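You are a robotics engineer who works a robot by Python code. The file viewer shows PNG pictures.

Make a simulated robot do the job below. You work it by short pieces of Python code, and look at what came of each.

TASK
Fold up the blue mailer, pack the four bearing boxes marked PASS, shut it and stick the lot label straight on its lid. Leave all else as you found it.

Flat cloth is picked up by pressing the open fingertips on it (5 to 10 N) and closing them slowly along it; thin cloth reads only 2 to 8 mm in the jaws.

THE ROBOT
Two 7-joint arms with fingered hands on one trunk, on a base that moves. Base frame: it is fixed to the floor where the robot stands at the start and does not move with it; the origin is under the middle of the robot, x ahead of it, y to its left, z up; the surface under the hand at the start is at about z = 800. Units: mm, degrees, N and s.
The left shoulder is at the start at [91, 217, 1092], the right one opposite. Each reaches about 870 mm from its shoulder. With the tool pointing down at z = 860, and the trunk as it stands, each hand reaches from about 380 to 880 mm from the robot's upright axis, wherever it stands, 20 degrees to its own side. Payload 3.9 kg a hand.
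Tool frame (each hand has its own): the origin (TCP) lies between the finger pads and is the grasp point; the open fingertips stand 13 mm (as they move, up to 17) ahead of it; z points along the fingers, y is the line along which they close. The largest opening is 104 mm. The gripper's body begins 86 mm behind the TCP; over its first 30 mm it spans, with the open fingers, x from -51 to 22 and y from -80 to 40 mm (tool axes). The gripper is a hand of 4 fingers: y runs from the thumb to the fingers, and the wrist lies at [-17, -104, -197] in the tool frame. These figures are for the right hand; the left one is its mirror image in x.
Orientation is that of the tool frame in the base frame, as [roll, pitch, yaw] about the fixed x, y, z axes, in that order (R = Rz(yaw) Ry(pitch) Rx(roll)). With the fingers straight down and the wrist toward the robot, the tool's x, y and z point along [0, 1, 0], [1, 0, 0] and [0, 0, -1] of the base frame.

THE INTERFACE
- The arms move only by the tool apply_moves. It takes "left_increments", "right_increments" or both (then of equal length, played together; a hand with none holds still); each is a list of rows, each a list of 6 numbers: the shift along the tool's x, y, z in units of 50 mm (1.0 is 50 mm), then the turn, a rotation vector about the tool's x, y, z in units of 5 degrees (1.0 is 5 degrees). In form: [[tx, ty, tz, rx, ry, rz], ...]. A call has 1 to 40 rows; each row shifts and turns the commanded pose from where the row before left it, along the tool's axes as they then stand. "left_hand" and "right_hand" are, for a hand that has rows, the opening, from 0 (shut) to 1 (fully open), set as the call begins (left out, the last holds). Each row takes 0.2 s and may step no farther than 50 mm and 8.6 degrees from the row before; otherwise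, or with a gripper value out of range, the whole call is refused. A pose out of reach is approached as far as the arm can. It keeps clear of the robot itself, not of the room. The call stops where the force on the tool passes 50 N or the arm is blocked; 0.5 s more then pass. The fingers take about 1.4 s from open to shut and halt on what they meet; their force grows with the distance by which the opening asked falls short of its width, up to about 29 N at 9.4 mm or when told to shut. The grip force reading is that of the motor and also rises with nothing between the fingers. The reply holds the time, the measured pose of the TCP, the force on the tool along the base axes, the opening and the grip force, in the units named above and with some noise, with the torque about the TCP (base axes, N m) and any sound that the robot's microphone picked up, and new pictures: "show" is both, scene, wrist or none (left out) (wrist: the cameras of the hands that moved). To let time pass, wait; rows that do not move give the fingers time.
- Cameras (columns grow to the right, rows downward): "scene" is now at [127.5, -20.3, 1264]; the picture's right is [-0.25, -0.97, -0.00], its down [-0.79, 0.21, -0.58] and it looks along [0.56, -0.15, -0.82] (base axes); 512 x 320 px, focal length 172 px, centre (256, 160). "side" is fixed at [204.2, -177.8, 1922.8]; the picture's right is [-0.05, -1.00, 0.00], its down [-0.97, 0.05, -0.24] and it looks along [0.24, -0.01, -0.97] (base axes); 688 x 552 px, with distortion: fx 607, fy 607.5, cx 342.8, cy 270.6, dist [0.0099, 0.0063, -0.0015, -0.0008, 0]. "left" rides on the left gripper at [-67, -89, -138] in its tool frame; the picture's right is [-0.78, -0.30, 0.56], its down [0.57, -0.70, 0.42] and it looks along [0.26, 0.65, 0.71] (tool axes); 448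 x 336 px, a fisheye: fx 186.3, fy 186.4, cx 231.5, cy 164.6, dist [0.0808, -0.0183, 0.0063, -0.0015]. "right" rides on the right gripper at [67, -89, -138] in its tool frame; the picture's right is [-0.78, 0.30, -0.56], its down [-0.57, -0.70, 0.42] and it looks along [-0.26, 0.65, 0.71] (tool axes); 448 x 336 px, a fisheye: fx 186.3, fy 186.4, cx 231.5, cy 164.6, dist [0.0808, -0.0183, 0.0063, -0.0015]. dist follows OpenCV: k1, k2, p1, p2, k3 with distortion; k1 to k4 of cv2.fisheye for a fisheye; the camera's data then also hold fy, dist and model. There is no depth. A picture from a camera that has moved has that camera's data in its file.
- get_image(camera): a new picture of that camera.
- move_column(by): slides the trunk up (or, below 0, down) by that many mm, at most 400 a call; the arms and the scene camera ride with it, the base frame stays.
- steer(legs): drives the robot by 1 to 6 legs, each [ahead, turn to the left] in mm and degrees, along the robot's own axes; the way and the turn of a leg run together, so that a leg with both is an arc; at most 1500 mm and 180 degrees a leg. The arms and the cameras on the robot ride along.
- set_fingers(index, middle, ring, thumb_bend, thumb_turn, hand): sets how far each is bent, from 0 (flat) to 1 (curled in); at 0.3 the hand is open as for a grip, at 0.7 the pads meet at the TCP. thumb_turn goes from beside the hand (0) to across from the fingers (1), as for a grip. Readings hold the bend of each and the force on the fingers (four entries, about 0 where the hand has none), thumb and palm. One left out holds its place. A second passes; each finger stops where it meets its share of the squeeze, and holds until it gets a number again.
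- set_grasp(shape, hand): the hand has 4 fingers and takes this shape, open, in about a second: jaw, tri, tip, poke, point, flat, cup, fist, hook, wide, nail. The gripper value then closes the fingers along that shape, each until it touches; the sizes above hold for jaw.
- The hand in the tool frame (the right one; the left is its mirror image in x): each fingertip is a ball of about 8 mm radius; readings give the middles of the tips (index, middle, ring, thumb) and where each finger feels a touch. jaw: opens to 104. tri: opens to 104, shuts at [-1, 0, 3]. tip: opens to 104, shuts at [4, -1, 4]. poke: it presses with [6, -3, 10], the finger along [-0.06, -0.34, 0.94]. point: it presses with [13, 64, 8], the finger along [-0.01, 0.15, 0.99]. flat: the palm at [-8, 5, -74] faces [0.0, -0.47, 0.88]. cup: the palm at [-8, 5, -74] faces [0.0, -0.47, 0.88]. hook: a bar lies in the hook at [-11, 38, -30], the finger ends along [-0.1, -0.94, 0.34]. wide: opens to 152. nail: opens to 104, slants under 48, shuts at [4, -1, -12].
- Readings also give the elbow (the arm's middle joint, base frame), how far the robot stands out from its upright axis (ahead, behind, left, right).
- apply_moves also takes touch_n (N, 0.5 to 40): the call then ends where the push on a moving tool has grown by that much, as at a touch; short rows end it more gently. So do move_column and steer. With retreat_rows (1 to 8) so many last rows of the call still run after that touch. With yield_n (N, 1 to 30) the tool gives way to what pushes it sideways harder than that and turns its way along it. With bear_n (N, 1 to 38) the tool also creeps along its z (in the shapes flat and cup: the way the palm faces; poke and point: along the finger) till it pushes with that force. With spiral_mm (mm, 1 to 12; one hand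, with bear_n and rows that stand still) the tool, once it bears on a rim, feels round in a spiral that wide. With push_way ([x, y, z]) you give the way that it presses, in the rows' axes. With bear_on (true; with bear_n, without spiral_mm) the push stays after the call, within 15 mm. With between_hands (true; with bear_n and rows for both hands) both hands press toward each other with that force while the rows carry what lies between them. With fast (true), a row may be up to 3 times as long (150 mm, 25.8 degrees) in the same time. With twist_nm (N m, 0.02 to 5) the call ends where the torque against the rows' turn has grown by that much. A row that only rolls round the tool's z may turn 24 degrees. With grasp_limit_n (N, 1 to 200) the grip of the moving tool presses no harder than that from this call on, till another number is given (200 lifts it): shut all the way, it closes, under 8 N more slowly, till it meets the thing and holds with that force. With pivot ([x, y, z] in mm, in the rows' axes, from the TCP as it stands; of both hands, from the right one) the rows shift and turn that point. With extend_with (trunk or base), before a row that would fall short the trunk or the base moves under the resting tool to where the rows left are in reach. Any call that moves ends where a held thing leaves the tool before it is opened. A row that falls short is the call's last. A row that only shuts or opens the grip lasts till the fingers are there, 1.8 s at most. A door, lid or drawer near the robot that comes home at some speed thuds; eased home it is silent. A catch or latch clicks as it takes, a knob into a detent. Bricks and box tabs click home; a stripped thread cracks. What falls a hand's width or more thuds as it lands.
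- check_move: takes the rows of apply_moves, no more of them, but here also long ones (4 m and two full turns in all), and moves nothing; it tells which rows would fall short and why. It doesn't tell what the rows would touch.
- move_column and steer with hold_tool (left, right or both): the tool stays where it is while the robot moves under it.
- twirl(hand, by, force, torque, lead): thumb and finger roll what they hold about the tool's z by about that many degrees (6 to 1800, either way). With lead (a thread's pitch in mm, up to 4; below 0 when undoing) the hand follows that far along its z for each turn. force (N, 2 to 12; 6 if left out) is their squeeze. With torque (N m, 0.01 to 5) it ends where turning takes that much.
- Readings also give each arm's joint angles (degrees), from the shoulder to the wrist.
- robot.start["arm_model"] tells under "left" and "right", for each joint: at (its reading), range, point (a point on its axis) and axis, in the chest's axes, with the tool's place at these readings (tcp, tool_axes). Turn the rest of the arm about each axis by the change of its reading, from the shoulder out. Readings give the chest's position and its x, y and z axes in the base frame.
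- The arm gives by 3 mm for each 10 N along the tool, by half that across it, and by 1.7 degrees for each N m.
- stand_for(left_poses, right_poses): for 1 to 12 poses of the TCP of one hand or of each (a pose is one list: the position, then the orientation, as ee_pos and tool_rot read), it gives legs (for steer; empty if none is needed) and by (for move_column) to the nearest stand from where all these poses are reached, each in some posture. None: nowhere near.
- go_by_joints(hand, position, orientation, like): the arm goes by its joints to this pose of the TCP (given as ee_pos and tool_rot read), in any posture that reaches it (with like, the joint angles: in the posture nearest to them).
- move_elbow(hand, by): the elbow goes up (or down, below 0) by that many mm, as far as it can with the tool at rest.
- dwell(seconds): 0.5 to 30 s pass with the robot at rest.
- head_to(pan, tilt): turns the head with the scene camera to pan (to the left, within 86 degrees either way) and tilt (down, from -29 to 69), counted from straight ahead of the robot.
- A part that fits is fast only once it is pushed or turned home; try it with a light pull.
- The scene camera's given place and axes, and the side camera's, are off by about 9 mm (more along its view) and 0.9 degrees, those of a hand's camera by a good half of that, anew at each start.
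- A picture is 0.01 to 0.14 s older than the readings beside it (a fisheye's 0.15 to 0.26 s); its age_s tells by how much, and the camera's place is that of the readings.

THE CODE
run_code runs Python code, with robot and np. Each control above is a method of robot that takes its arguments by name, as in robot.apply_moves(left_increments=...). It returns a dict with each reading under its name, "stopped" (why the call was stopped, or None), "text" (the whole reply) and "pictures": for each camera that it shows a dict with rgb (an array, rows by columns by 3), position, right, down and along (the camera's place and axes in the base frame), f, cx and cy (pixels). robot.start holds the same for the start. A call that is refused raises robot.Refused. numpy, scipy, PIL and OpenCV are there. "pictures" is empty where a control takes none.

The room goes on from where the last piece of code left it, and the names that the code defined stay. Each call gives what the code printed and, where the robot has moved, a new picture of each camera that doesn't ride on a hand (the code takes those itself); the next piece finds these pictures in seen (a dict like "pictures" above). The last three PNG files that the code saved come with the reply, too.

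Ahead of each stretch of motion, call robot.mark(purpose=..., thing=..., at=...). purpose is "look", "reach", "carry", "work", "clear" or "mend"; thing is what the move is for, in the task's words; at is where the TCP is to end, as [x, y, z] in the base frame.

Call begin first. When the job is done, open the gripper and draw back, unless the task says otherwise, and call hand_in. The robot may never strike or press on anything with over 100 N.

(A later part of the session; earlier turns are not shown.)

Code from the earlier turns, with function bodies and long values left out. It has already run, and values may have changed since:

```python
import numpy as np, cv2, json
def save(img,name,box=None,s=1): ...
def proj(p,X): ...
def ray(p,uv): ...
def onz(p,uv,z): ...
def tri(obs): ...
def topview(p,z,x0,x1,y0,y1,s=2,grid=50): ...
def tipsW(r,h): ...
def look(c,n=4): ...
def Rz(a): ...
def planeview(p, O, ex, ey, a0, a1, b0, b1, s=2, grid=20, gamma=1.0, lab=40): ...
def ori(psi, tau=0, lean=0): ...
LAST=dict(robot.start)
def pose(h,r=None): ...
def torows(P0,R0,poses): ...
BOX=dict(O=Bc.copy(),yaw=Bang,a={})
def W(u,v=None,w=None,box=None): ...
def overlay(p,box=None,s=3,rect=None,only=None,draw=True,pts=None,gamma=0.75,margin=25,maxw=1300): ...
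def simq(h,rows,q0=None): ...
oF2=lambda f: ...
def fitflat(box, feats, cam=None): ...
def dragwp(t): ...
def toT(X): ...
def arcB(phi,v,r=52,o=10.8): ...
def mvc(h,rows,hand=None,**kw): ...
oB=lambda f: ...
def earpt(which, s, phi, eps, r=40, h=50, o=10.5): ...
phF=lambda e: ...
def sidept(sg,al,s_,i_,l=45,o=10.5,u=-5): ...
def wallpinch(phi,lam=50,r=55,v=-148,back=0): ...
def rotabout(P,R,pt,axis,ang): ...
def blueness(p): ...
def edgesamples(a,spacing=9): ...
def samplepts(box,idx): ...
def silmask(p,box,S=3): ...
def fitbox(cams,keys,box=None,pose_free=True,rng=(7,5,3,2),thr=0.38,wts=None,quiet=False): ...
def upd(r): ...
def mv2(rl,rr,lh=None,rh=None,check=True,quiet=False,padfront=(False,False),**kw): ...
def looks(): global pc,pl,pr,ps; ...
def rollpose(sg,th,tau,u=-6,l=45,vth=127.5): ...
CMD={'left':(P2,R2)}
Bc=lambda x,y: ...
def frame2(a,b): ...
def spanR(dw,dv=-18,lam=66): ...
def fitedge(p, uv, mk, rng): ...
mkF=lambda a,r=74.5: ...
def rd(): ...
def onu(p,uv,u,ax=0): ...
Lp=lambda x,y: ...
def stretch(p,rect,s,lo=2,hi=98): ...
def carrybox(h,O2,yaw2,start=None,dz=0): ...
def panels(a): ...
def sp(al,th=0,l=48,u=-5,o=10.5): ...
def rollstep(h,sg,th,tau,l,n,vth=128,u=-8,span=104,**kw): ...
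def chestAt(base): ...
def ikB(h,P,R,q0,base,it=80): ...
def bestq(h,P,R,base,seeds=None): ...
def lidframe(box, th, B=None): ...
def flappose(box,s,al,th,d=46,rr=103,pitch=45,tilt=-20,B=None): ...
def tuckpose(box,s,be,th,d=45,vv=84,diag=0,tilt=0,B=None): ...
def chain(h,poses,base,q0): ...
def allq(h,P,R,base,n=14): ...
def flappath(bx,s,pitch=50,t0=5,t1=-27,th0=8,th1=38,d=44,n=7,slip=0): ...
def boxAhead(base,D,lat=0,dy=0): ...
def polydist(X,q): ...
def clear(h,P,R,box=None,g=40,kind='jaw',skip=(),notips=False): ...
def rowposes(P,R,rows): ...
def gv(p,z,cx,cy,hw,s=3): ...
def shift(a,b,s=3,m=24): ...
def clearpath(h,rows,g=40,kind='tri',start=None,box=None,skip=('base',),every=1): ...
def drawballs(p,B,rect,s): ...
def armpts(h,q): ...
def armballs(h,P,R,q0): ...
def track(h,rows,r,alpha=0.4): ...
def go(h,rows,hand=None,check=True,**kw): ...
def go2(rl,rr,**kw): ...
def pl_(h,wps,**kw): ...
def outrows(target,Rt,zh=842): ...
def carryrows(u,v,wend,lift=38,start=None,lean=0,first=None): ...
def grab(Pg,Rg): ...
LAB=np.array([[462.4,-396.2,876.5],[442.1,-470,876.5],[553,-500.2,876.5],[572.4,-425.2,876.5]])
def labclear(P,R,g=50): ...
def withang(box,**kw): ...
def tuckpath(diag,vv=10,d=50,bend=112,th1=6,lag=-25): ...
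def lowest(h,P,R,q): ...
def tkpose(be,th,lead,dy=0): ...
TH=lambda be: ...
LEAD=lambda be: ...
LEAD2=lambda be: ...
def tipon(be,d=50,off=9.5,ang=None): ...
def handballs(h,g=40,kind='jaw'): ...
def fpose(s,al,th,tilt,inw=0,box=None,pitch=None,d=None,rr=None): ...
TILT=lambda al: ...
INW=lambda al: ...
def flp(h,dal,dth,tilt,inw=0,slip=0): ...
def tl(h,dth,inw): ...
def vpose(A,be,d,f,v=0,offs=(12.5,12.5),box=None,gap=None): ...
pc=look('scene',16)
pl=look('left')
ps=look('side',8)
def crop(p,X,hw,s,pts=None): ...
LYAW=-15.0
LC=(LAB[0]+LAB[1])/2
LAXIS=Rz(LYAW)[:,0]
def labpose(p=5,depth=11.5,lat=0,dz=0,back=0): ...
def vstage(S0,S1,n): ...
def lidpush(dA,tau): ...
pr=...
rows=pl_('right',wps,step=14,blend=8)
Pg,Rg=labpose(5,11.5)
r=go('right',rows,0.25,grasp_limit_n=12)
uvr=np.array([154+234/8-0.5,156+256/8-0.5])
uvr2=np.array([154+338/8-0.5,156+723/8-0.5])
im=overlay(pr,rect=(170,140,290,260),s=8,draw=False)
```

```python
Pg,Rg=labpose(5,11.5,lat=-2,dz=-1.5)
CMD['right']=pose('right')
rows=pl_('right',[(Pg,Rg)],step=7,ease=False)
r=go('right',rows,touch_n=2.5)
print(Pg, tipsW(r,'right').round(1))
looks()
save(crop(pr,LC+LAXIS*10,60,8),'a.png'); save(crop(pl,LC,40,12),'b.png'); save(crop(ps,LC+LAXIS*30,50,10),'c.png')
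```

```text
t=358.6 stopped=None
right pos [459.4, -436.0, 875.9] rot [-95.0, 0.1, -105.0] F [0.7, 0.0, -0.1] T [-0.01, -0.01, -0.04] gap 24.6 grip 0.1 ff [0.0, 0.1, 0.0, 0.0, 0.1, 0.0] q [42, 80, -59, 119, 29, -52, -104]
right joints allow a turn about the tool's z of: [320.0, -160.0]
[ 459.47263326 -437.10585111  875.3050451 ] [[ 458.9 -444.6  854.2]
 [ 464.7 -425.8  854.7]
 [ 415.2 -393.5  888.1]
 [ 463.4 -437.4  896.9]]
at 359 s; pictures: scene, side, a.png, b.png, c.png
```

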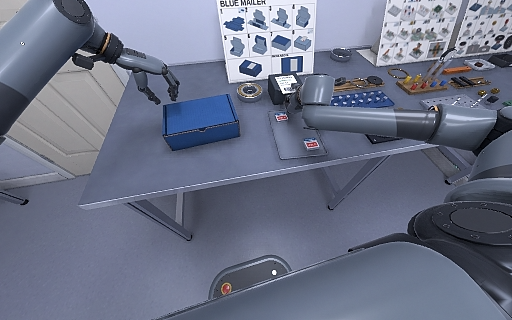

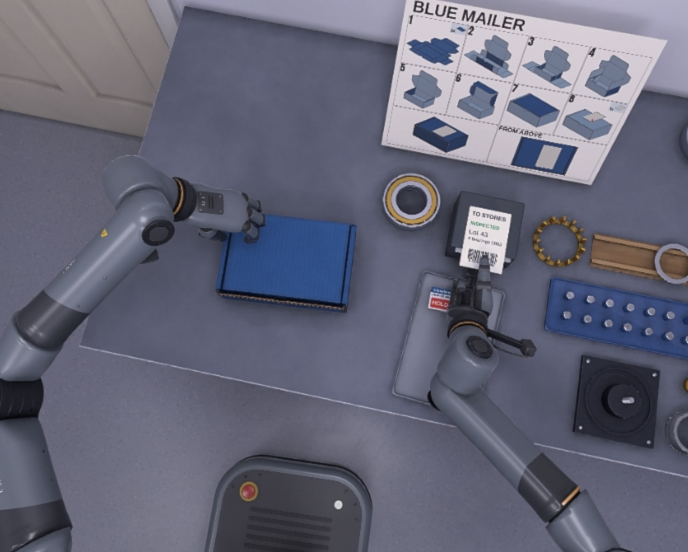

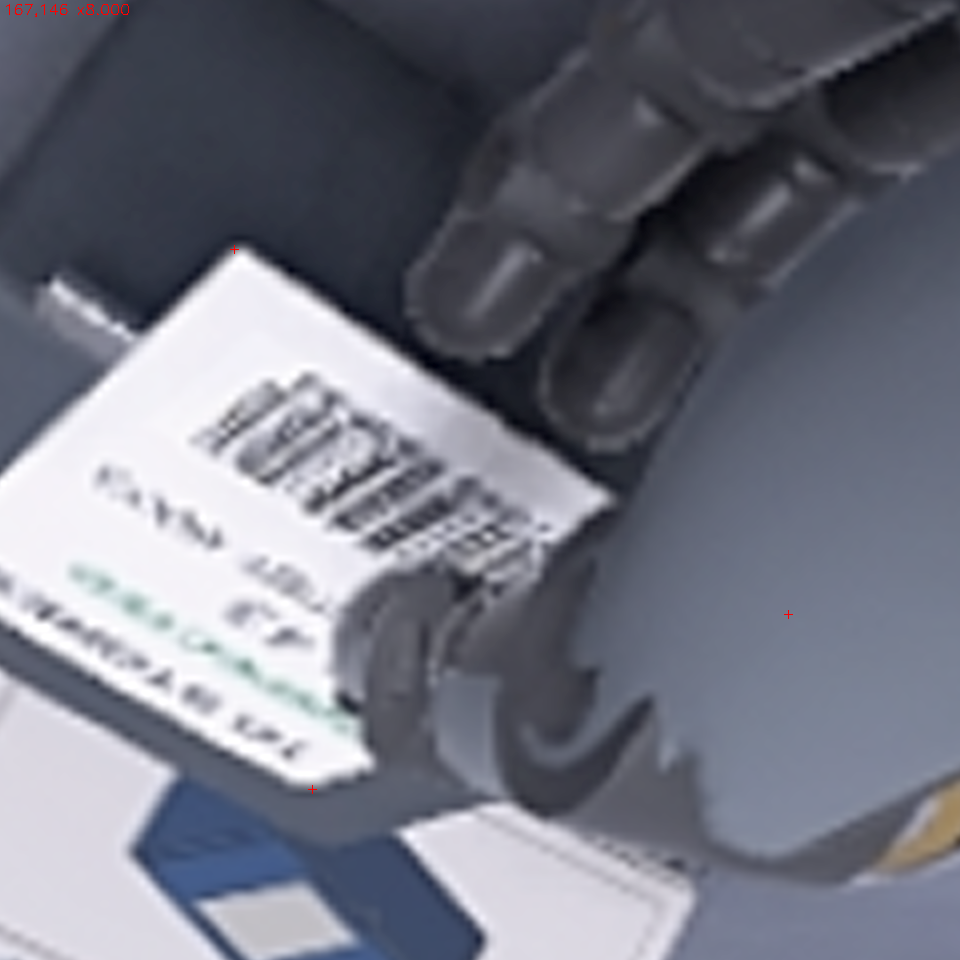

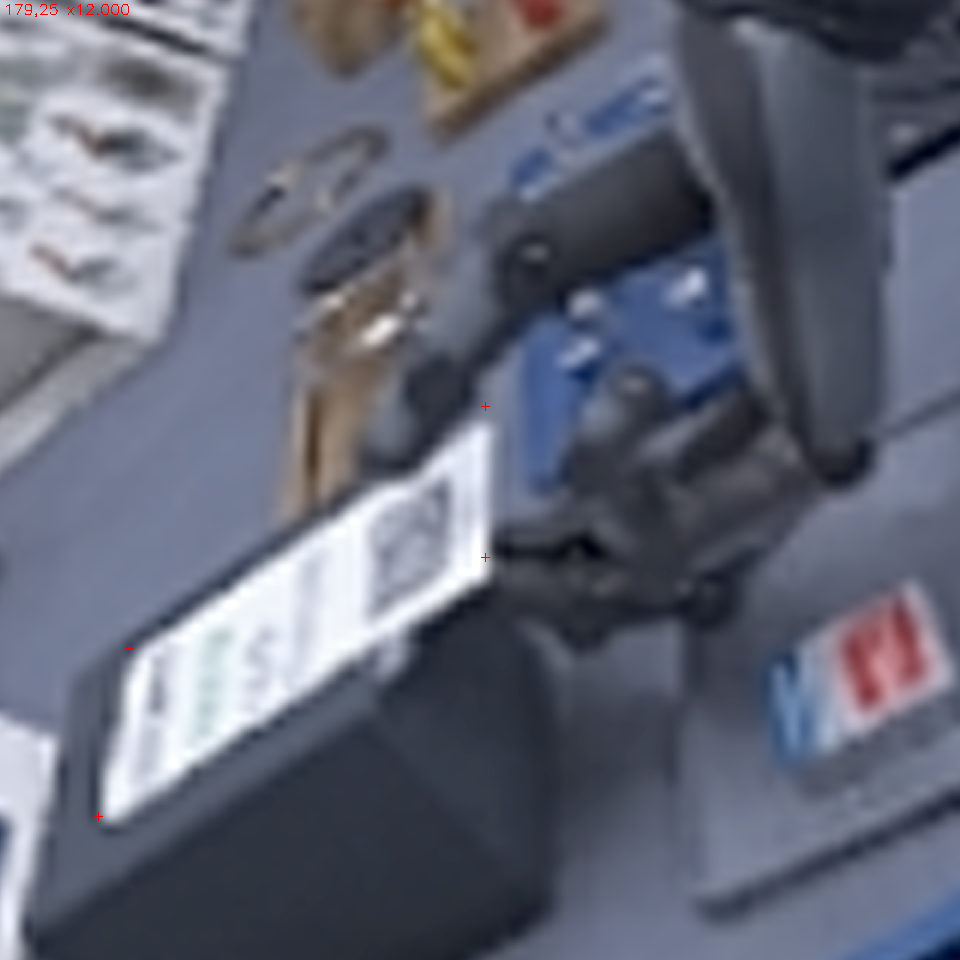

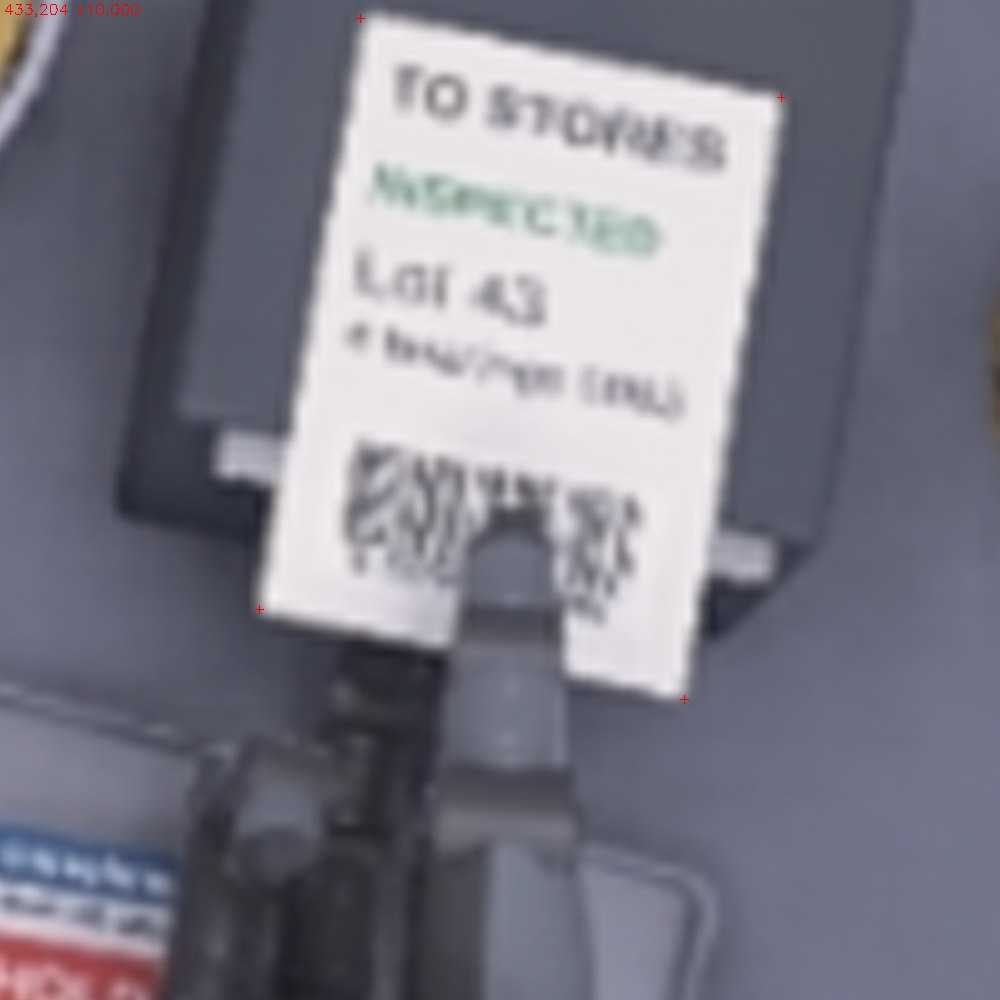

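```python
CMD['right']=pose('right')
r=go('right',[[0]*6],0.0,check=False,grasp_limit_n=14)
print(r['right_fingertips'])
looks()
save(crop(pr,LC+LAXIS*10,60,8),'a.png'); save(crop(pl,LC,40,12),'b.png'); save(crop(ps,LC+LAXIS*30,50,10),'c.png')
```

```text
t=360.1 stopped=None
right pos [461.3, -436.0, 875.8] rot [-95.0, 0.1, -105.1] F [2.1, -1.0, 0.5] T [-0.02, -0.02, -0.01] gap 0.0 grip 13.7 ff [4.5, 5.2, 0.0, 0.0, 10.9, 0.1] q [42, 80, -59, 119, 29, -52, -104]
left_mean force: [0.0, -0.14, 0.23]
right_mean force: [-0.01, 0.11, 0.02]
right_touch: [[6.9, 0.9, 2.8], [-11.9, 1.2, 3.2], None, [0.1, 0.7, 3.3]]
right joints allow a turn about the tool's z of: [320.0, -160.0]
[[6.8, 7.3, 4.4], [-11.3, 7.6, 2.9], [-30.4, -6.8, -56.8], [-0.3, -5.9, 1.4]]
at 360 s; pictures: scene, side, a.png, b.png, c.png
```

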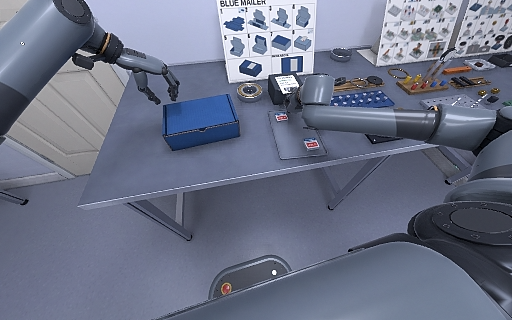

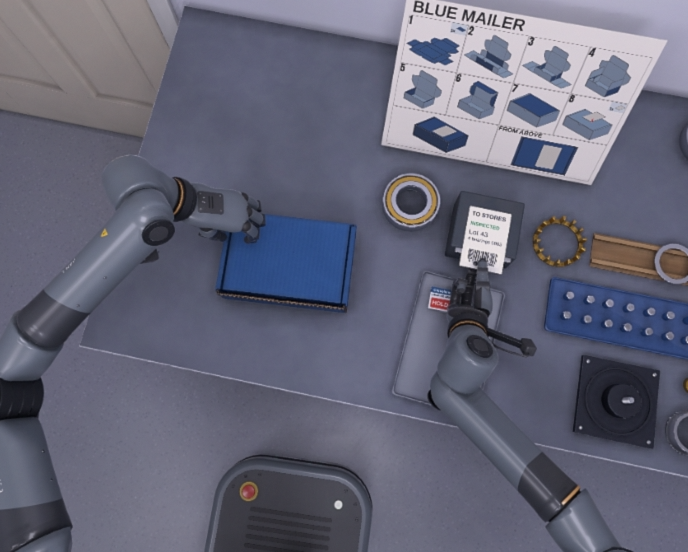

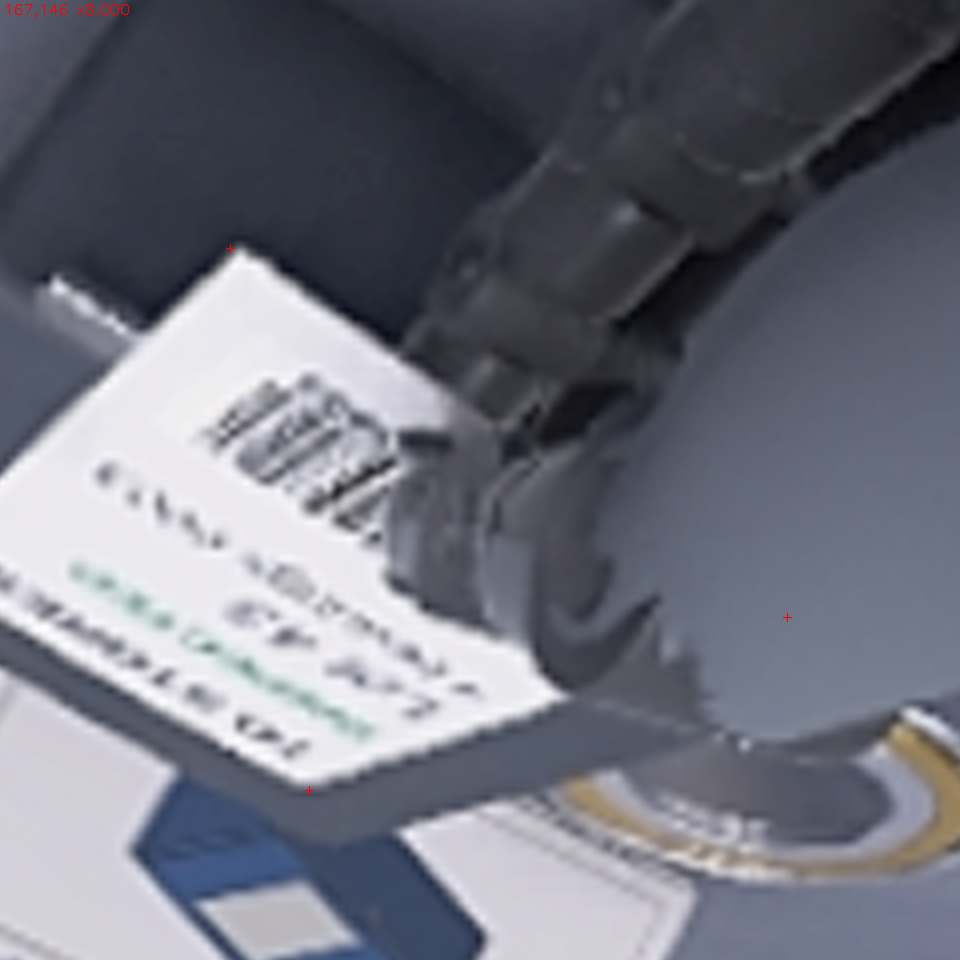

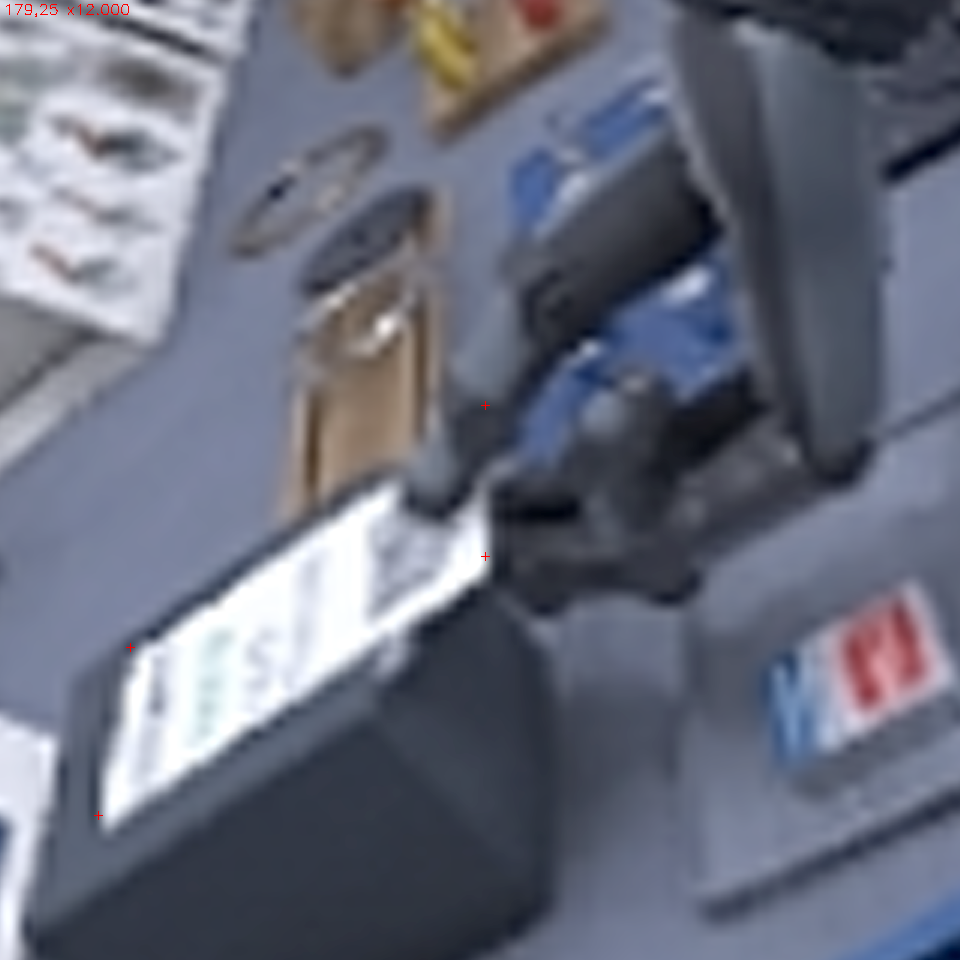

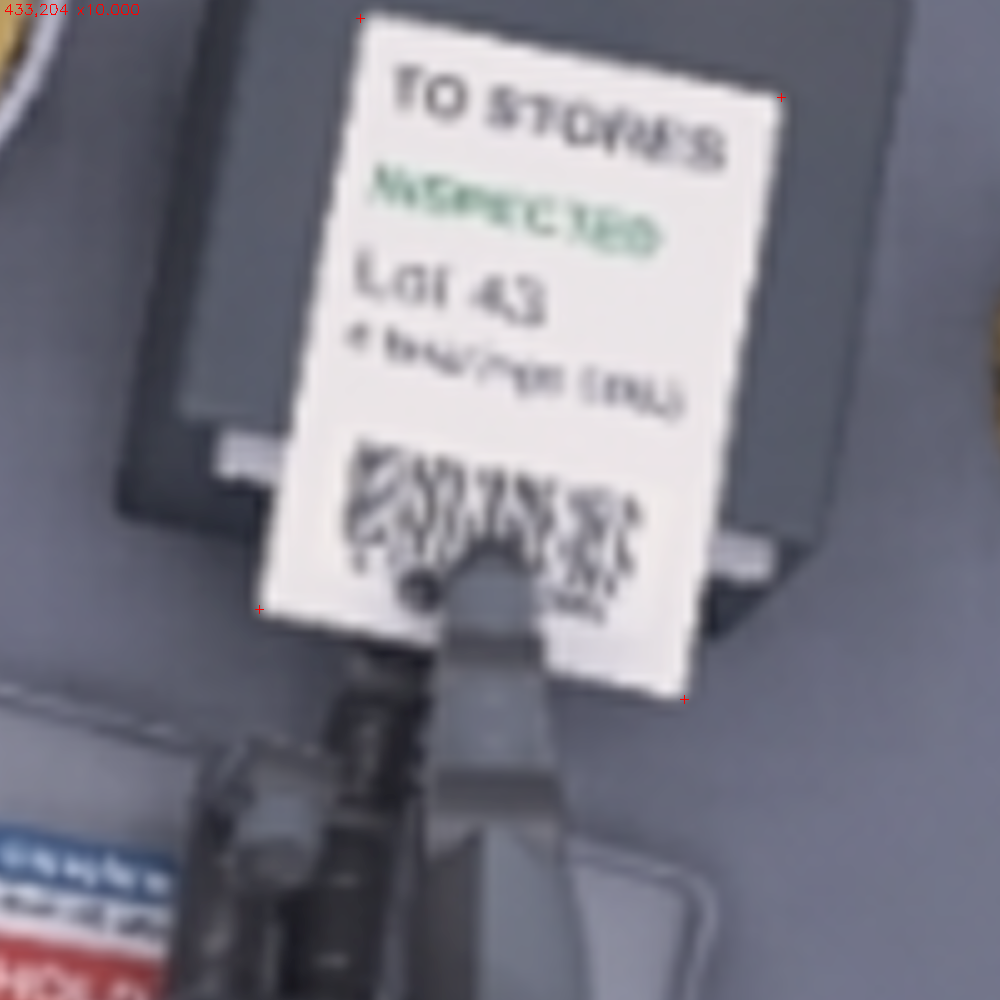

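```python
P0,R0=Pg.copy(),Rg.copy()
P0=np.array([460.3,-436.0,875.8]); R0=pose('right')[1]
CMD['right']=(P0,R0)
FARC=(LAB[2]+LAB[3])/2; LY=Rz(LYAW)[:,1]
GRIP0=(P0.copy(),R0.copy()); LABT=(LAB-P0)@R0
print(LABT.round(1))
poses=[rotabout(P0,R0,FARC,LY,a) for a in (1.5,4,7,10,13)]
print([p[0].round(1) for p in poses])
rows=torows(P0,R0,poses)
robot.mark(purpose='work',thing='lot label',at=[float(x) for x in poses[-1][0].round()])
r=go('right',rows,touch_n=7)
print(r['right_fingertips'])
looks()
save(crop(pr,LC+LAXIS*10,80,6),'a.png'); save(crop(pl,LC+LAXIS*30,40,12),'b.png'); save(crop(ps,LC+LAXIS*30,50,10),'c.png')
```

```text
[[-3.900e+01  1.000e-01 -8.400e+00]
 [ 3.760e+01 -0.000e+00 -8.700e+00]
 [ 3.780e+01 -1.000e+01  1.058e+02]
 [-3.960e+01 -9.800e+00  1.050e+02]]
[array([ 460.3, -436. ,  878.6]), array([ 460.5, -436.1,  883.2]), array([ 461. , -436.2,  888.7]), array([ 461.7, -436.4,  894.2]), array([ 462.8, -436.7,  899.6])]
t=361.6 stopped=None
right pos [461.0, -435.9, 898.9] rot [-107.9, -0.2, -105.1] F [0.3, 0.1, 0.4] T [-0.01, 0.03, 0.02] gap 0.0 grip 13.7 ff [6.1, 5.5, 0.1, 0.0, 12.1, 0.0] q [53, 80, -58, 117, 56, -63, -118]
right_touch: [[8.0, 1.2, 2.7], [-11.5, 1.0, 3.3], None, [-0.3, 0.8, 3.4]]
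right joints allow a turn about the tool's z of: [270.0, -140.0]
[[6.9, 6.7, 2.4], [-10.7, 6.1, 3.1], [-29.5, -5.0, -64.1], [-0.5, -5.3, 2.1]]
at 362 s; pictures: scene, side, a.png, b.png, c.png
```

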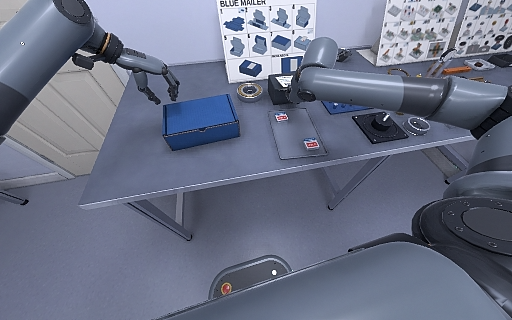

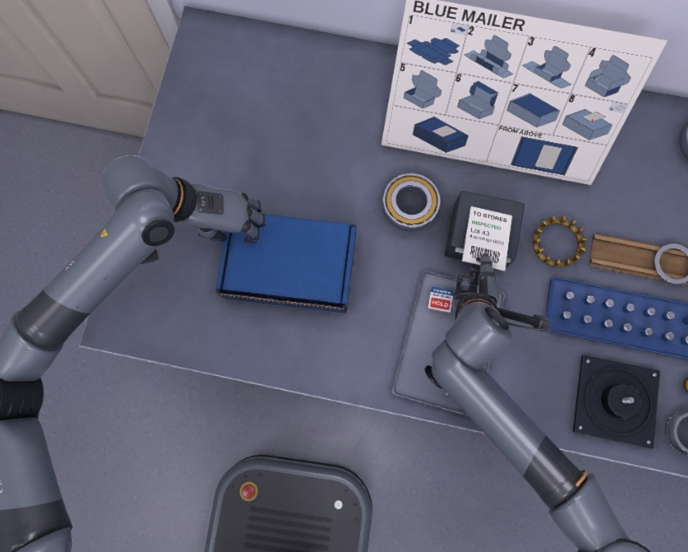

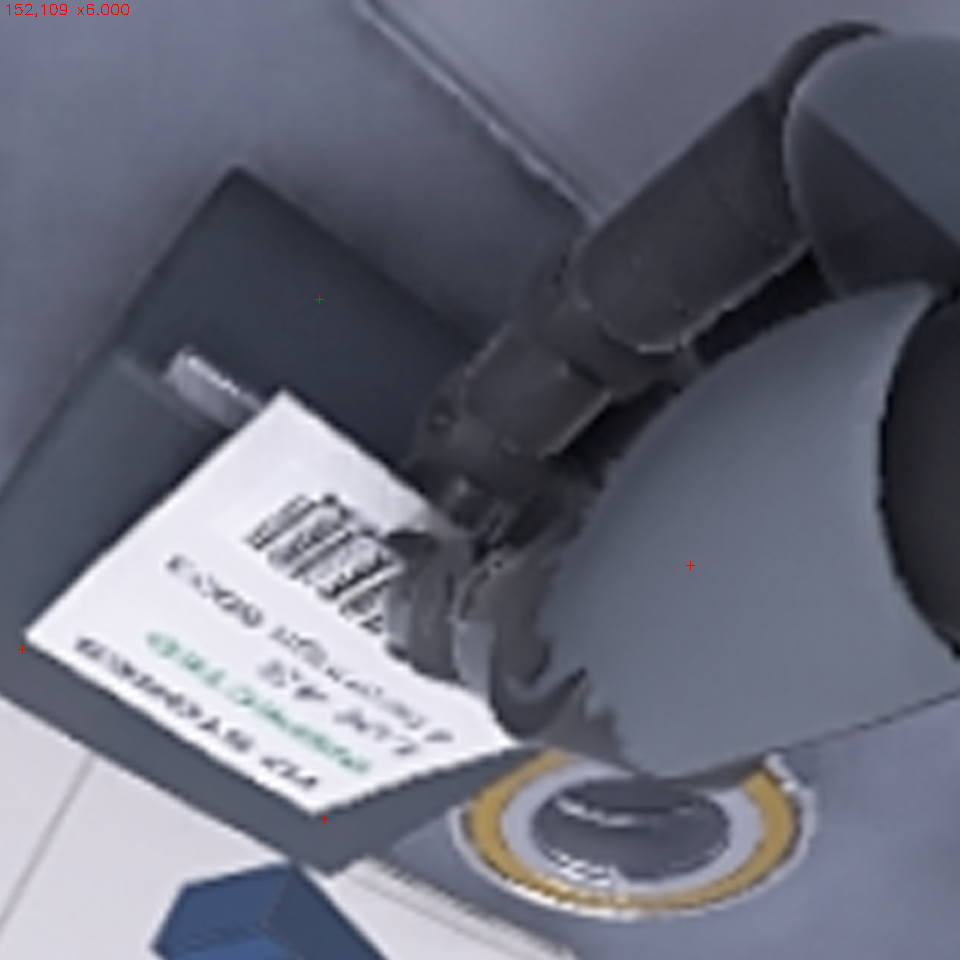

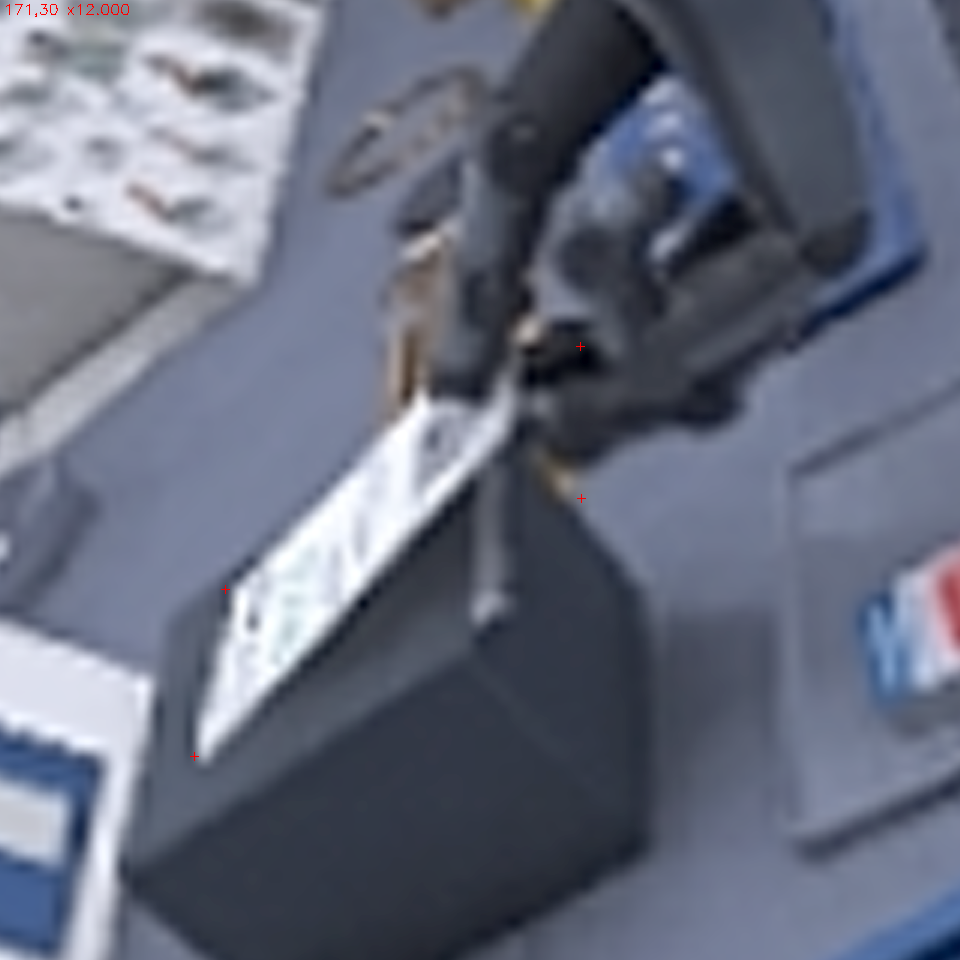

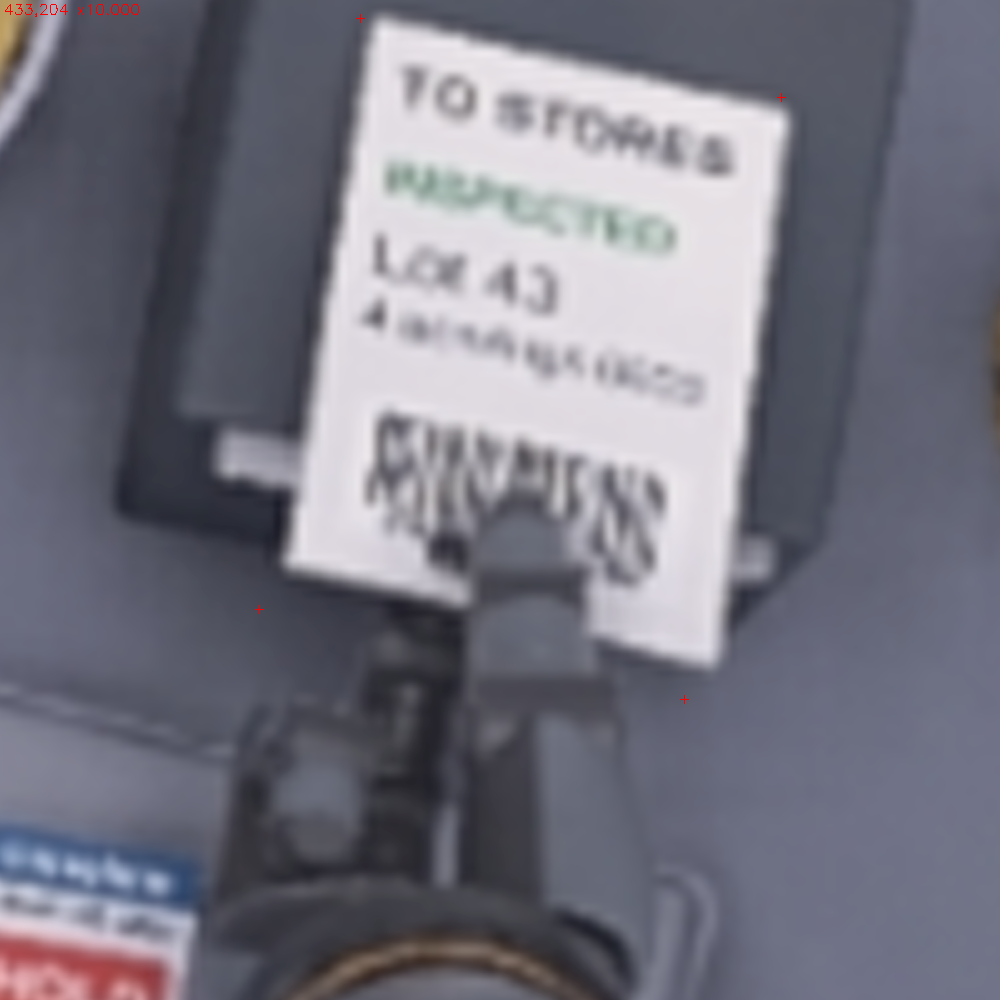

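```python
P,R=CMD['right']
Rl=ori(LYAW+1+180,-(90-22))
Pl=P+np.array([-3,8,36.])
rows=pl_('right',[(P+[0,0,14],R),(Pl,Rl)],step=10,blend=6,ease=False)
Pplace=W(-39,-22.5,72+38)
robot.mark(purpose='carry',thing='lot label',at=[float(x) for x in Pplace.round()])
print(len(rows),simq('right',rows))
r=go('right',rows,touch_n=5)
print(r['right_fingertips'])
looks()
P,R=pose('right'); Lw=P+LABT@R.T
save(crop(pr,Lw.mean(0),80,6,Lw),'a.png'); save(crop(pl,Lw.mean(0),40,12,Lw),'b.png'); save(crop(ps,Lw.mean(0),50,10,Lw),'c.png')
```

```text
4 ([(26, 0), (26, 0), (26, 0), (27, 0)], array([  72.,   85.,  -73.,  117.,   69.,  -63., -121.]))
t=363.6 stopped=None
right pos [459.9, -427.8, 936.2] rot [-112.0, 0.1, -103.9] F [0.7, -0.5, 0.2] T [0.01, -0.03, 0.05] gap 0.0 grip 13.9 ff [6.3, 5.4, 0.0, 0.0, 12.0, 0.0] q [58, 81, -55, 116, 66, -70, -123]
right_touch: [[7.7, 1.9, 3.2], [-11.1, -0.3, 3.2], None, [-0.4, 1.1, 2.6]]
right joints allow a turn about the tool's z of: [360.0, -140.0]
[[6.9, 6.7, 2.4], [-10.7, 6.1, 3.1], [-29.7, -3.6, -63.9], [0.7, -4.6, 2.1]]
at 364 s; pictures: scene, side, a.png, b.png, c.png
```

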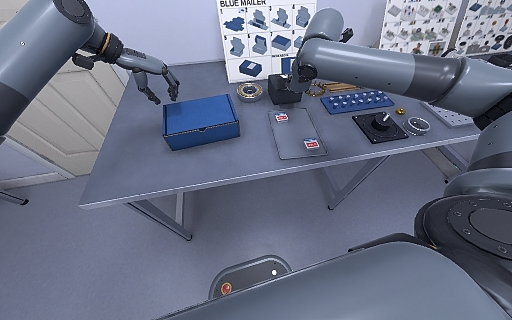

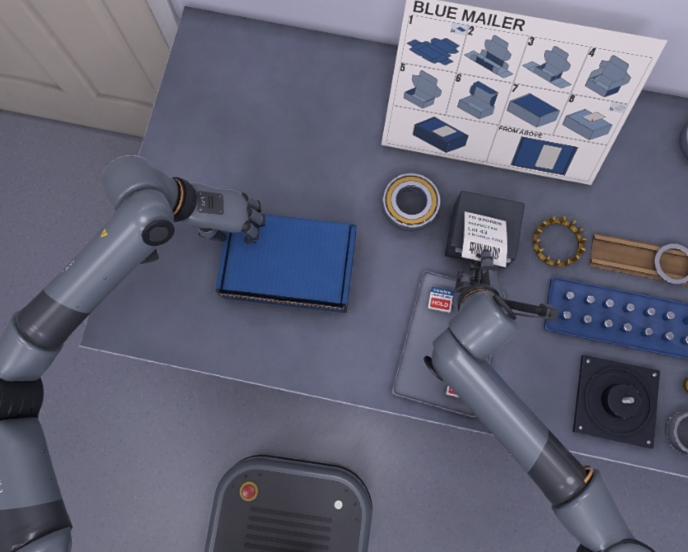

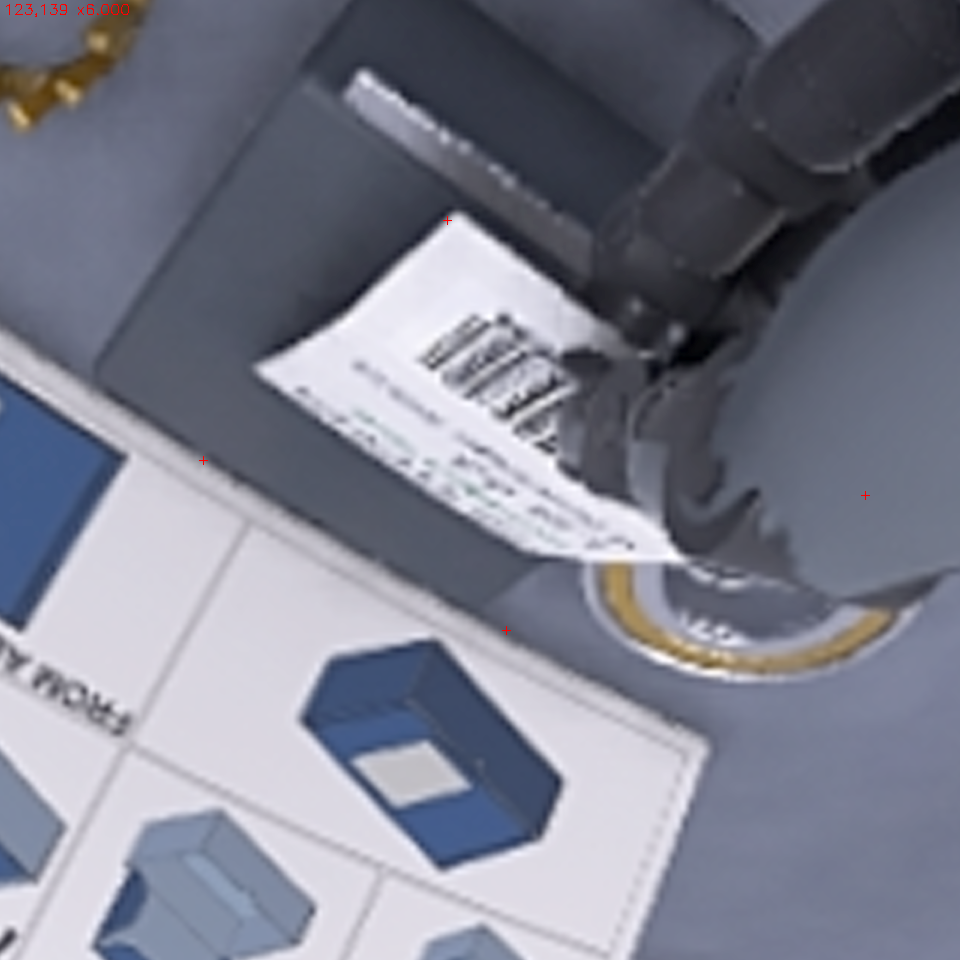

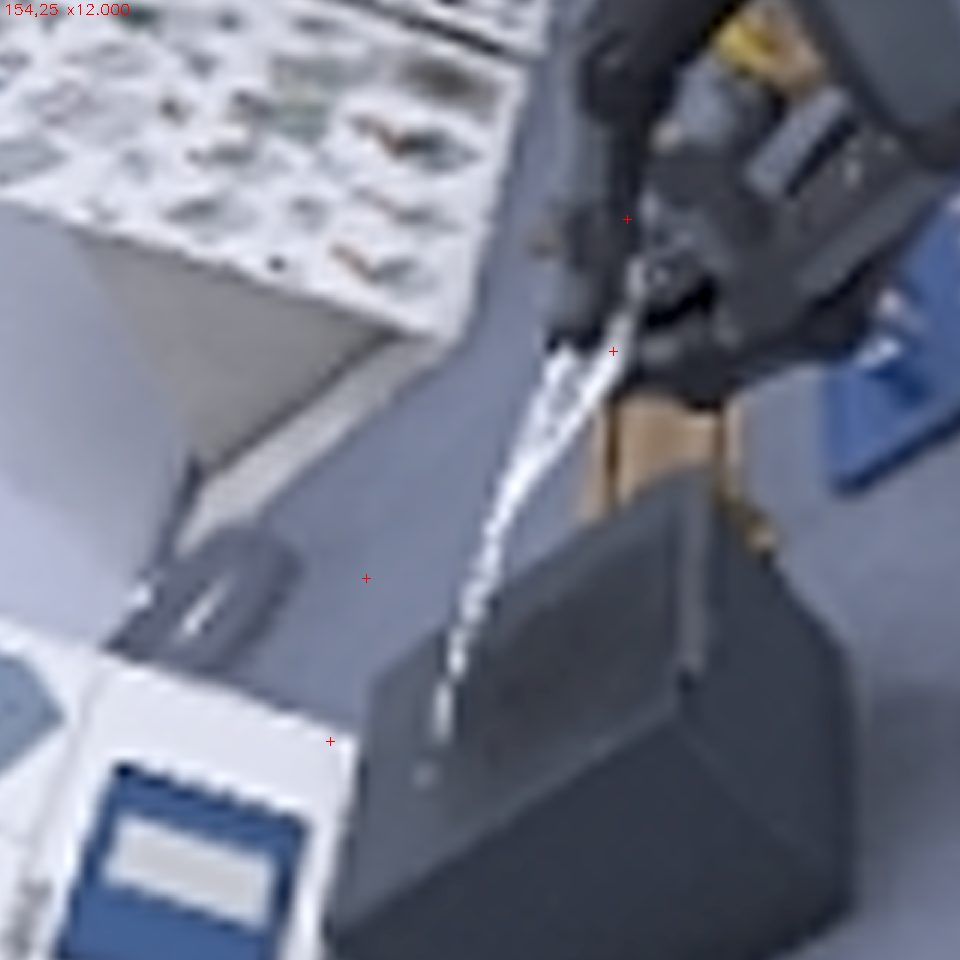

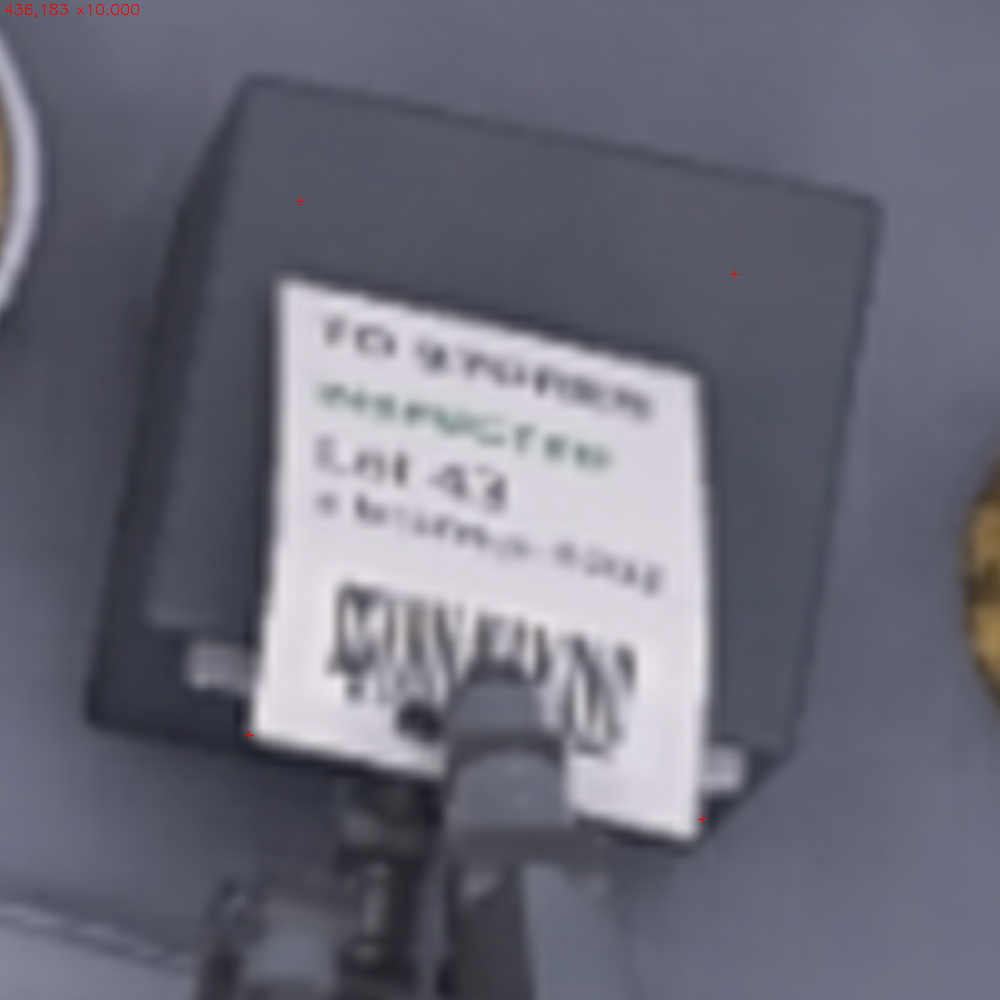

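```python
FR,e1=tri([(ps,[506.0,220.4]),(pr,[165.2,200.5])]); FL,e2=tri([(ps,[464.0,211.2]),(pr,[211.3,231])])
NR,e3=tri([(ps,[436+69.5,183+84.0]),(pr,[123+456/6,139+210/6])])
print(FR.round(1),e1,FL.round(1),e2,NR.round(1),e3, np.linalg.norm(FR-FL))
P,R=pose('right'); print('tool',((np.array([FR,FL,NR])-P)@R).round(1))
# right edge profile in the vertical plane through NR along heading
hd=Rz(LYAW+1)[:,0]; nrm=Rz(LYAW+1)[:,1]
def onplane(p,uv,O,n):
    d=ray(p,uv)[0]; t=((O-p['position'])@n)/(d@n); return p['position']+t*d
for uv in [(456,210),(420,243),(380,280),(338,318),(300,343),(253,369)]:
    X=onplane(pr,[123+uv[0]/6,139+uv[1]/6],NR,nrm); print(uv,round((X-P)@hd,1),round(X[2],1))
im=planeview(pl,NR+76*nrm,np.array([0,0,1.]),hd,-100,30,-30,130,s=6,grid=10,lab=20)
save(im,'a.png')
```

```text
[ 537.9 -486.7  886.6] [0.361546495414125, 0.36154649541417744] [ 559.  -413.   888.4] [0.6881696083119089, 0.6881696083119809] [ 439.9 -461.2  940.1] [0.7998818860147018, 0.7998818860147237] 76.74542919604616
tool [[ 38.6  12.2 101.8]
 [-38.1   9.7 103.8]
 [ 37.3   0.6 -12. ]]
(456, 210) -9.0 937.8
(420, 243) 1.9 933.6
(380, 280) 15.7 928.3
(338, 318) 33.1 921.1
(300, 343) 56.7 906.4
(253, 369) 101.2 876.2
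at 364 s; pictures: a.png
```

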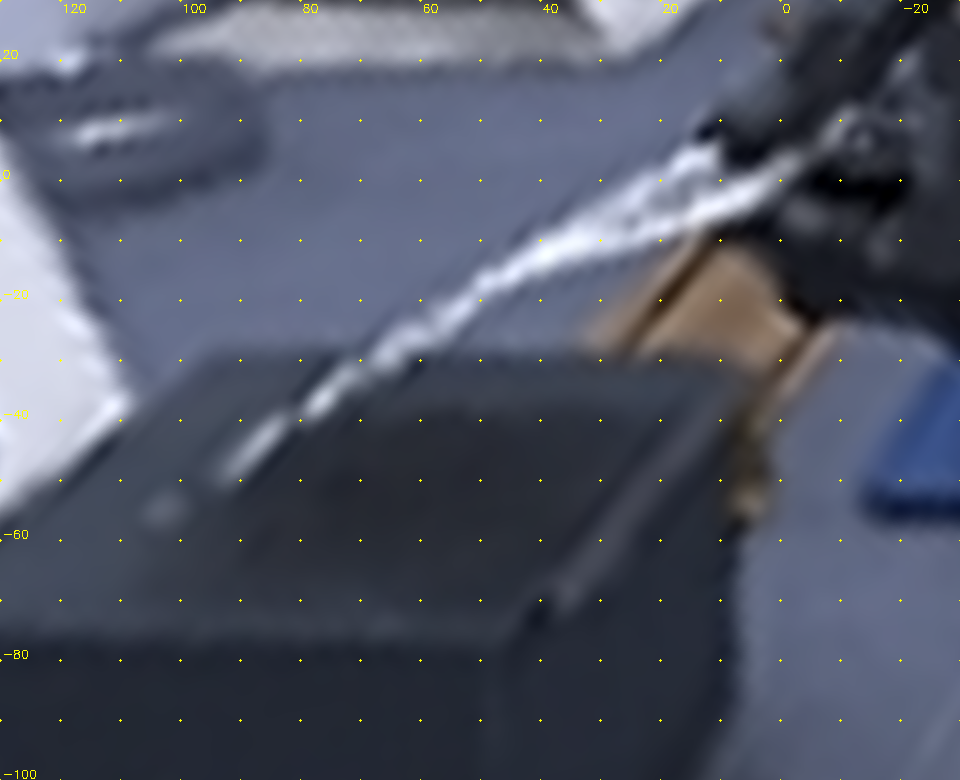

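```python
pr2=look('right',8)
im=overlay(pr2,rect=(60,190,260,336),s=6,draw=False,gamma=1.0)
save(np.ascontiguousarray(im[::-1,::-1]),'a.png')
ps8=look('side',8)
save(overlay(ps8,rect=(490,90,650,190),s=8,draw=False,gamma=1.0),'b.png')
ex=Rz(BOX['yaw'])[:,0]; ey=Rz(BOX['yaw'])[:,1]
save(planeview(ps8,W(0,0,74),ex,ey,-100,100,-130,130,s=4.5,grid=20,lab=20),'c.png')
```

```text
at 364 s; pictures: a.png, b.png, c.png
```

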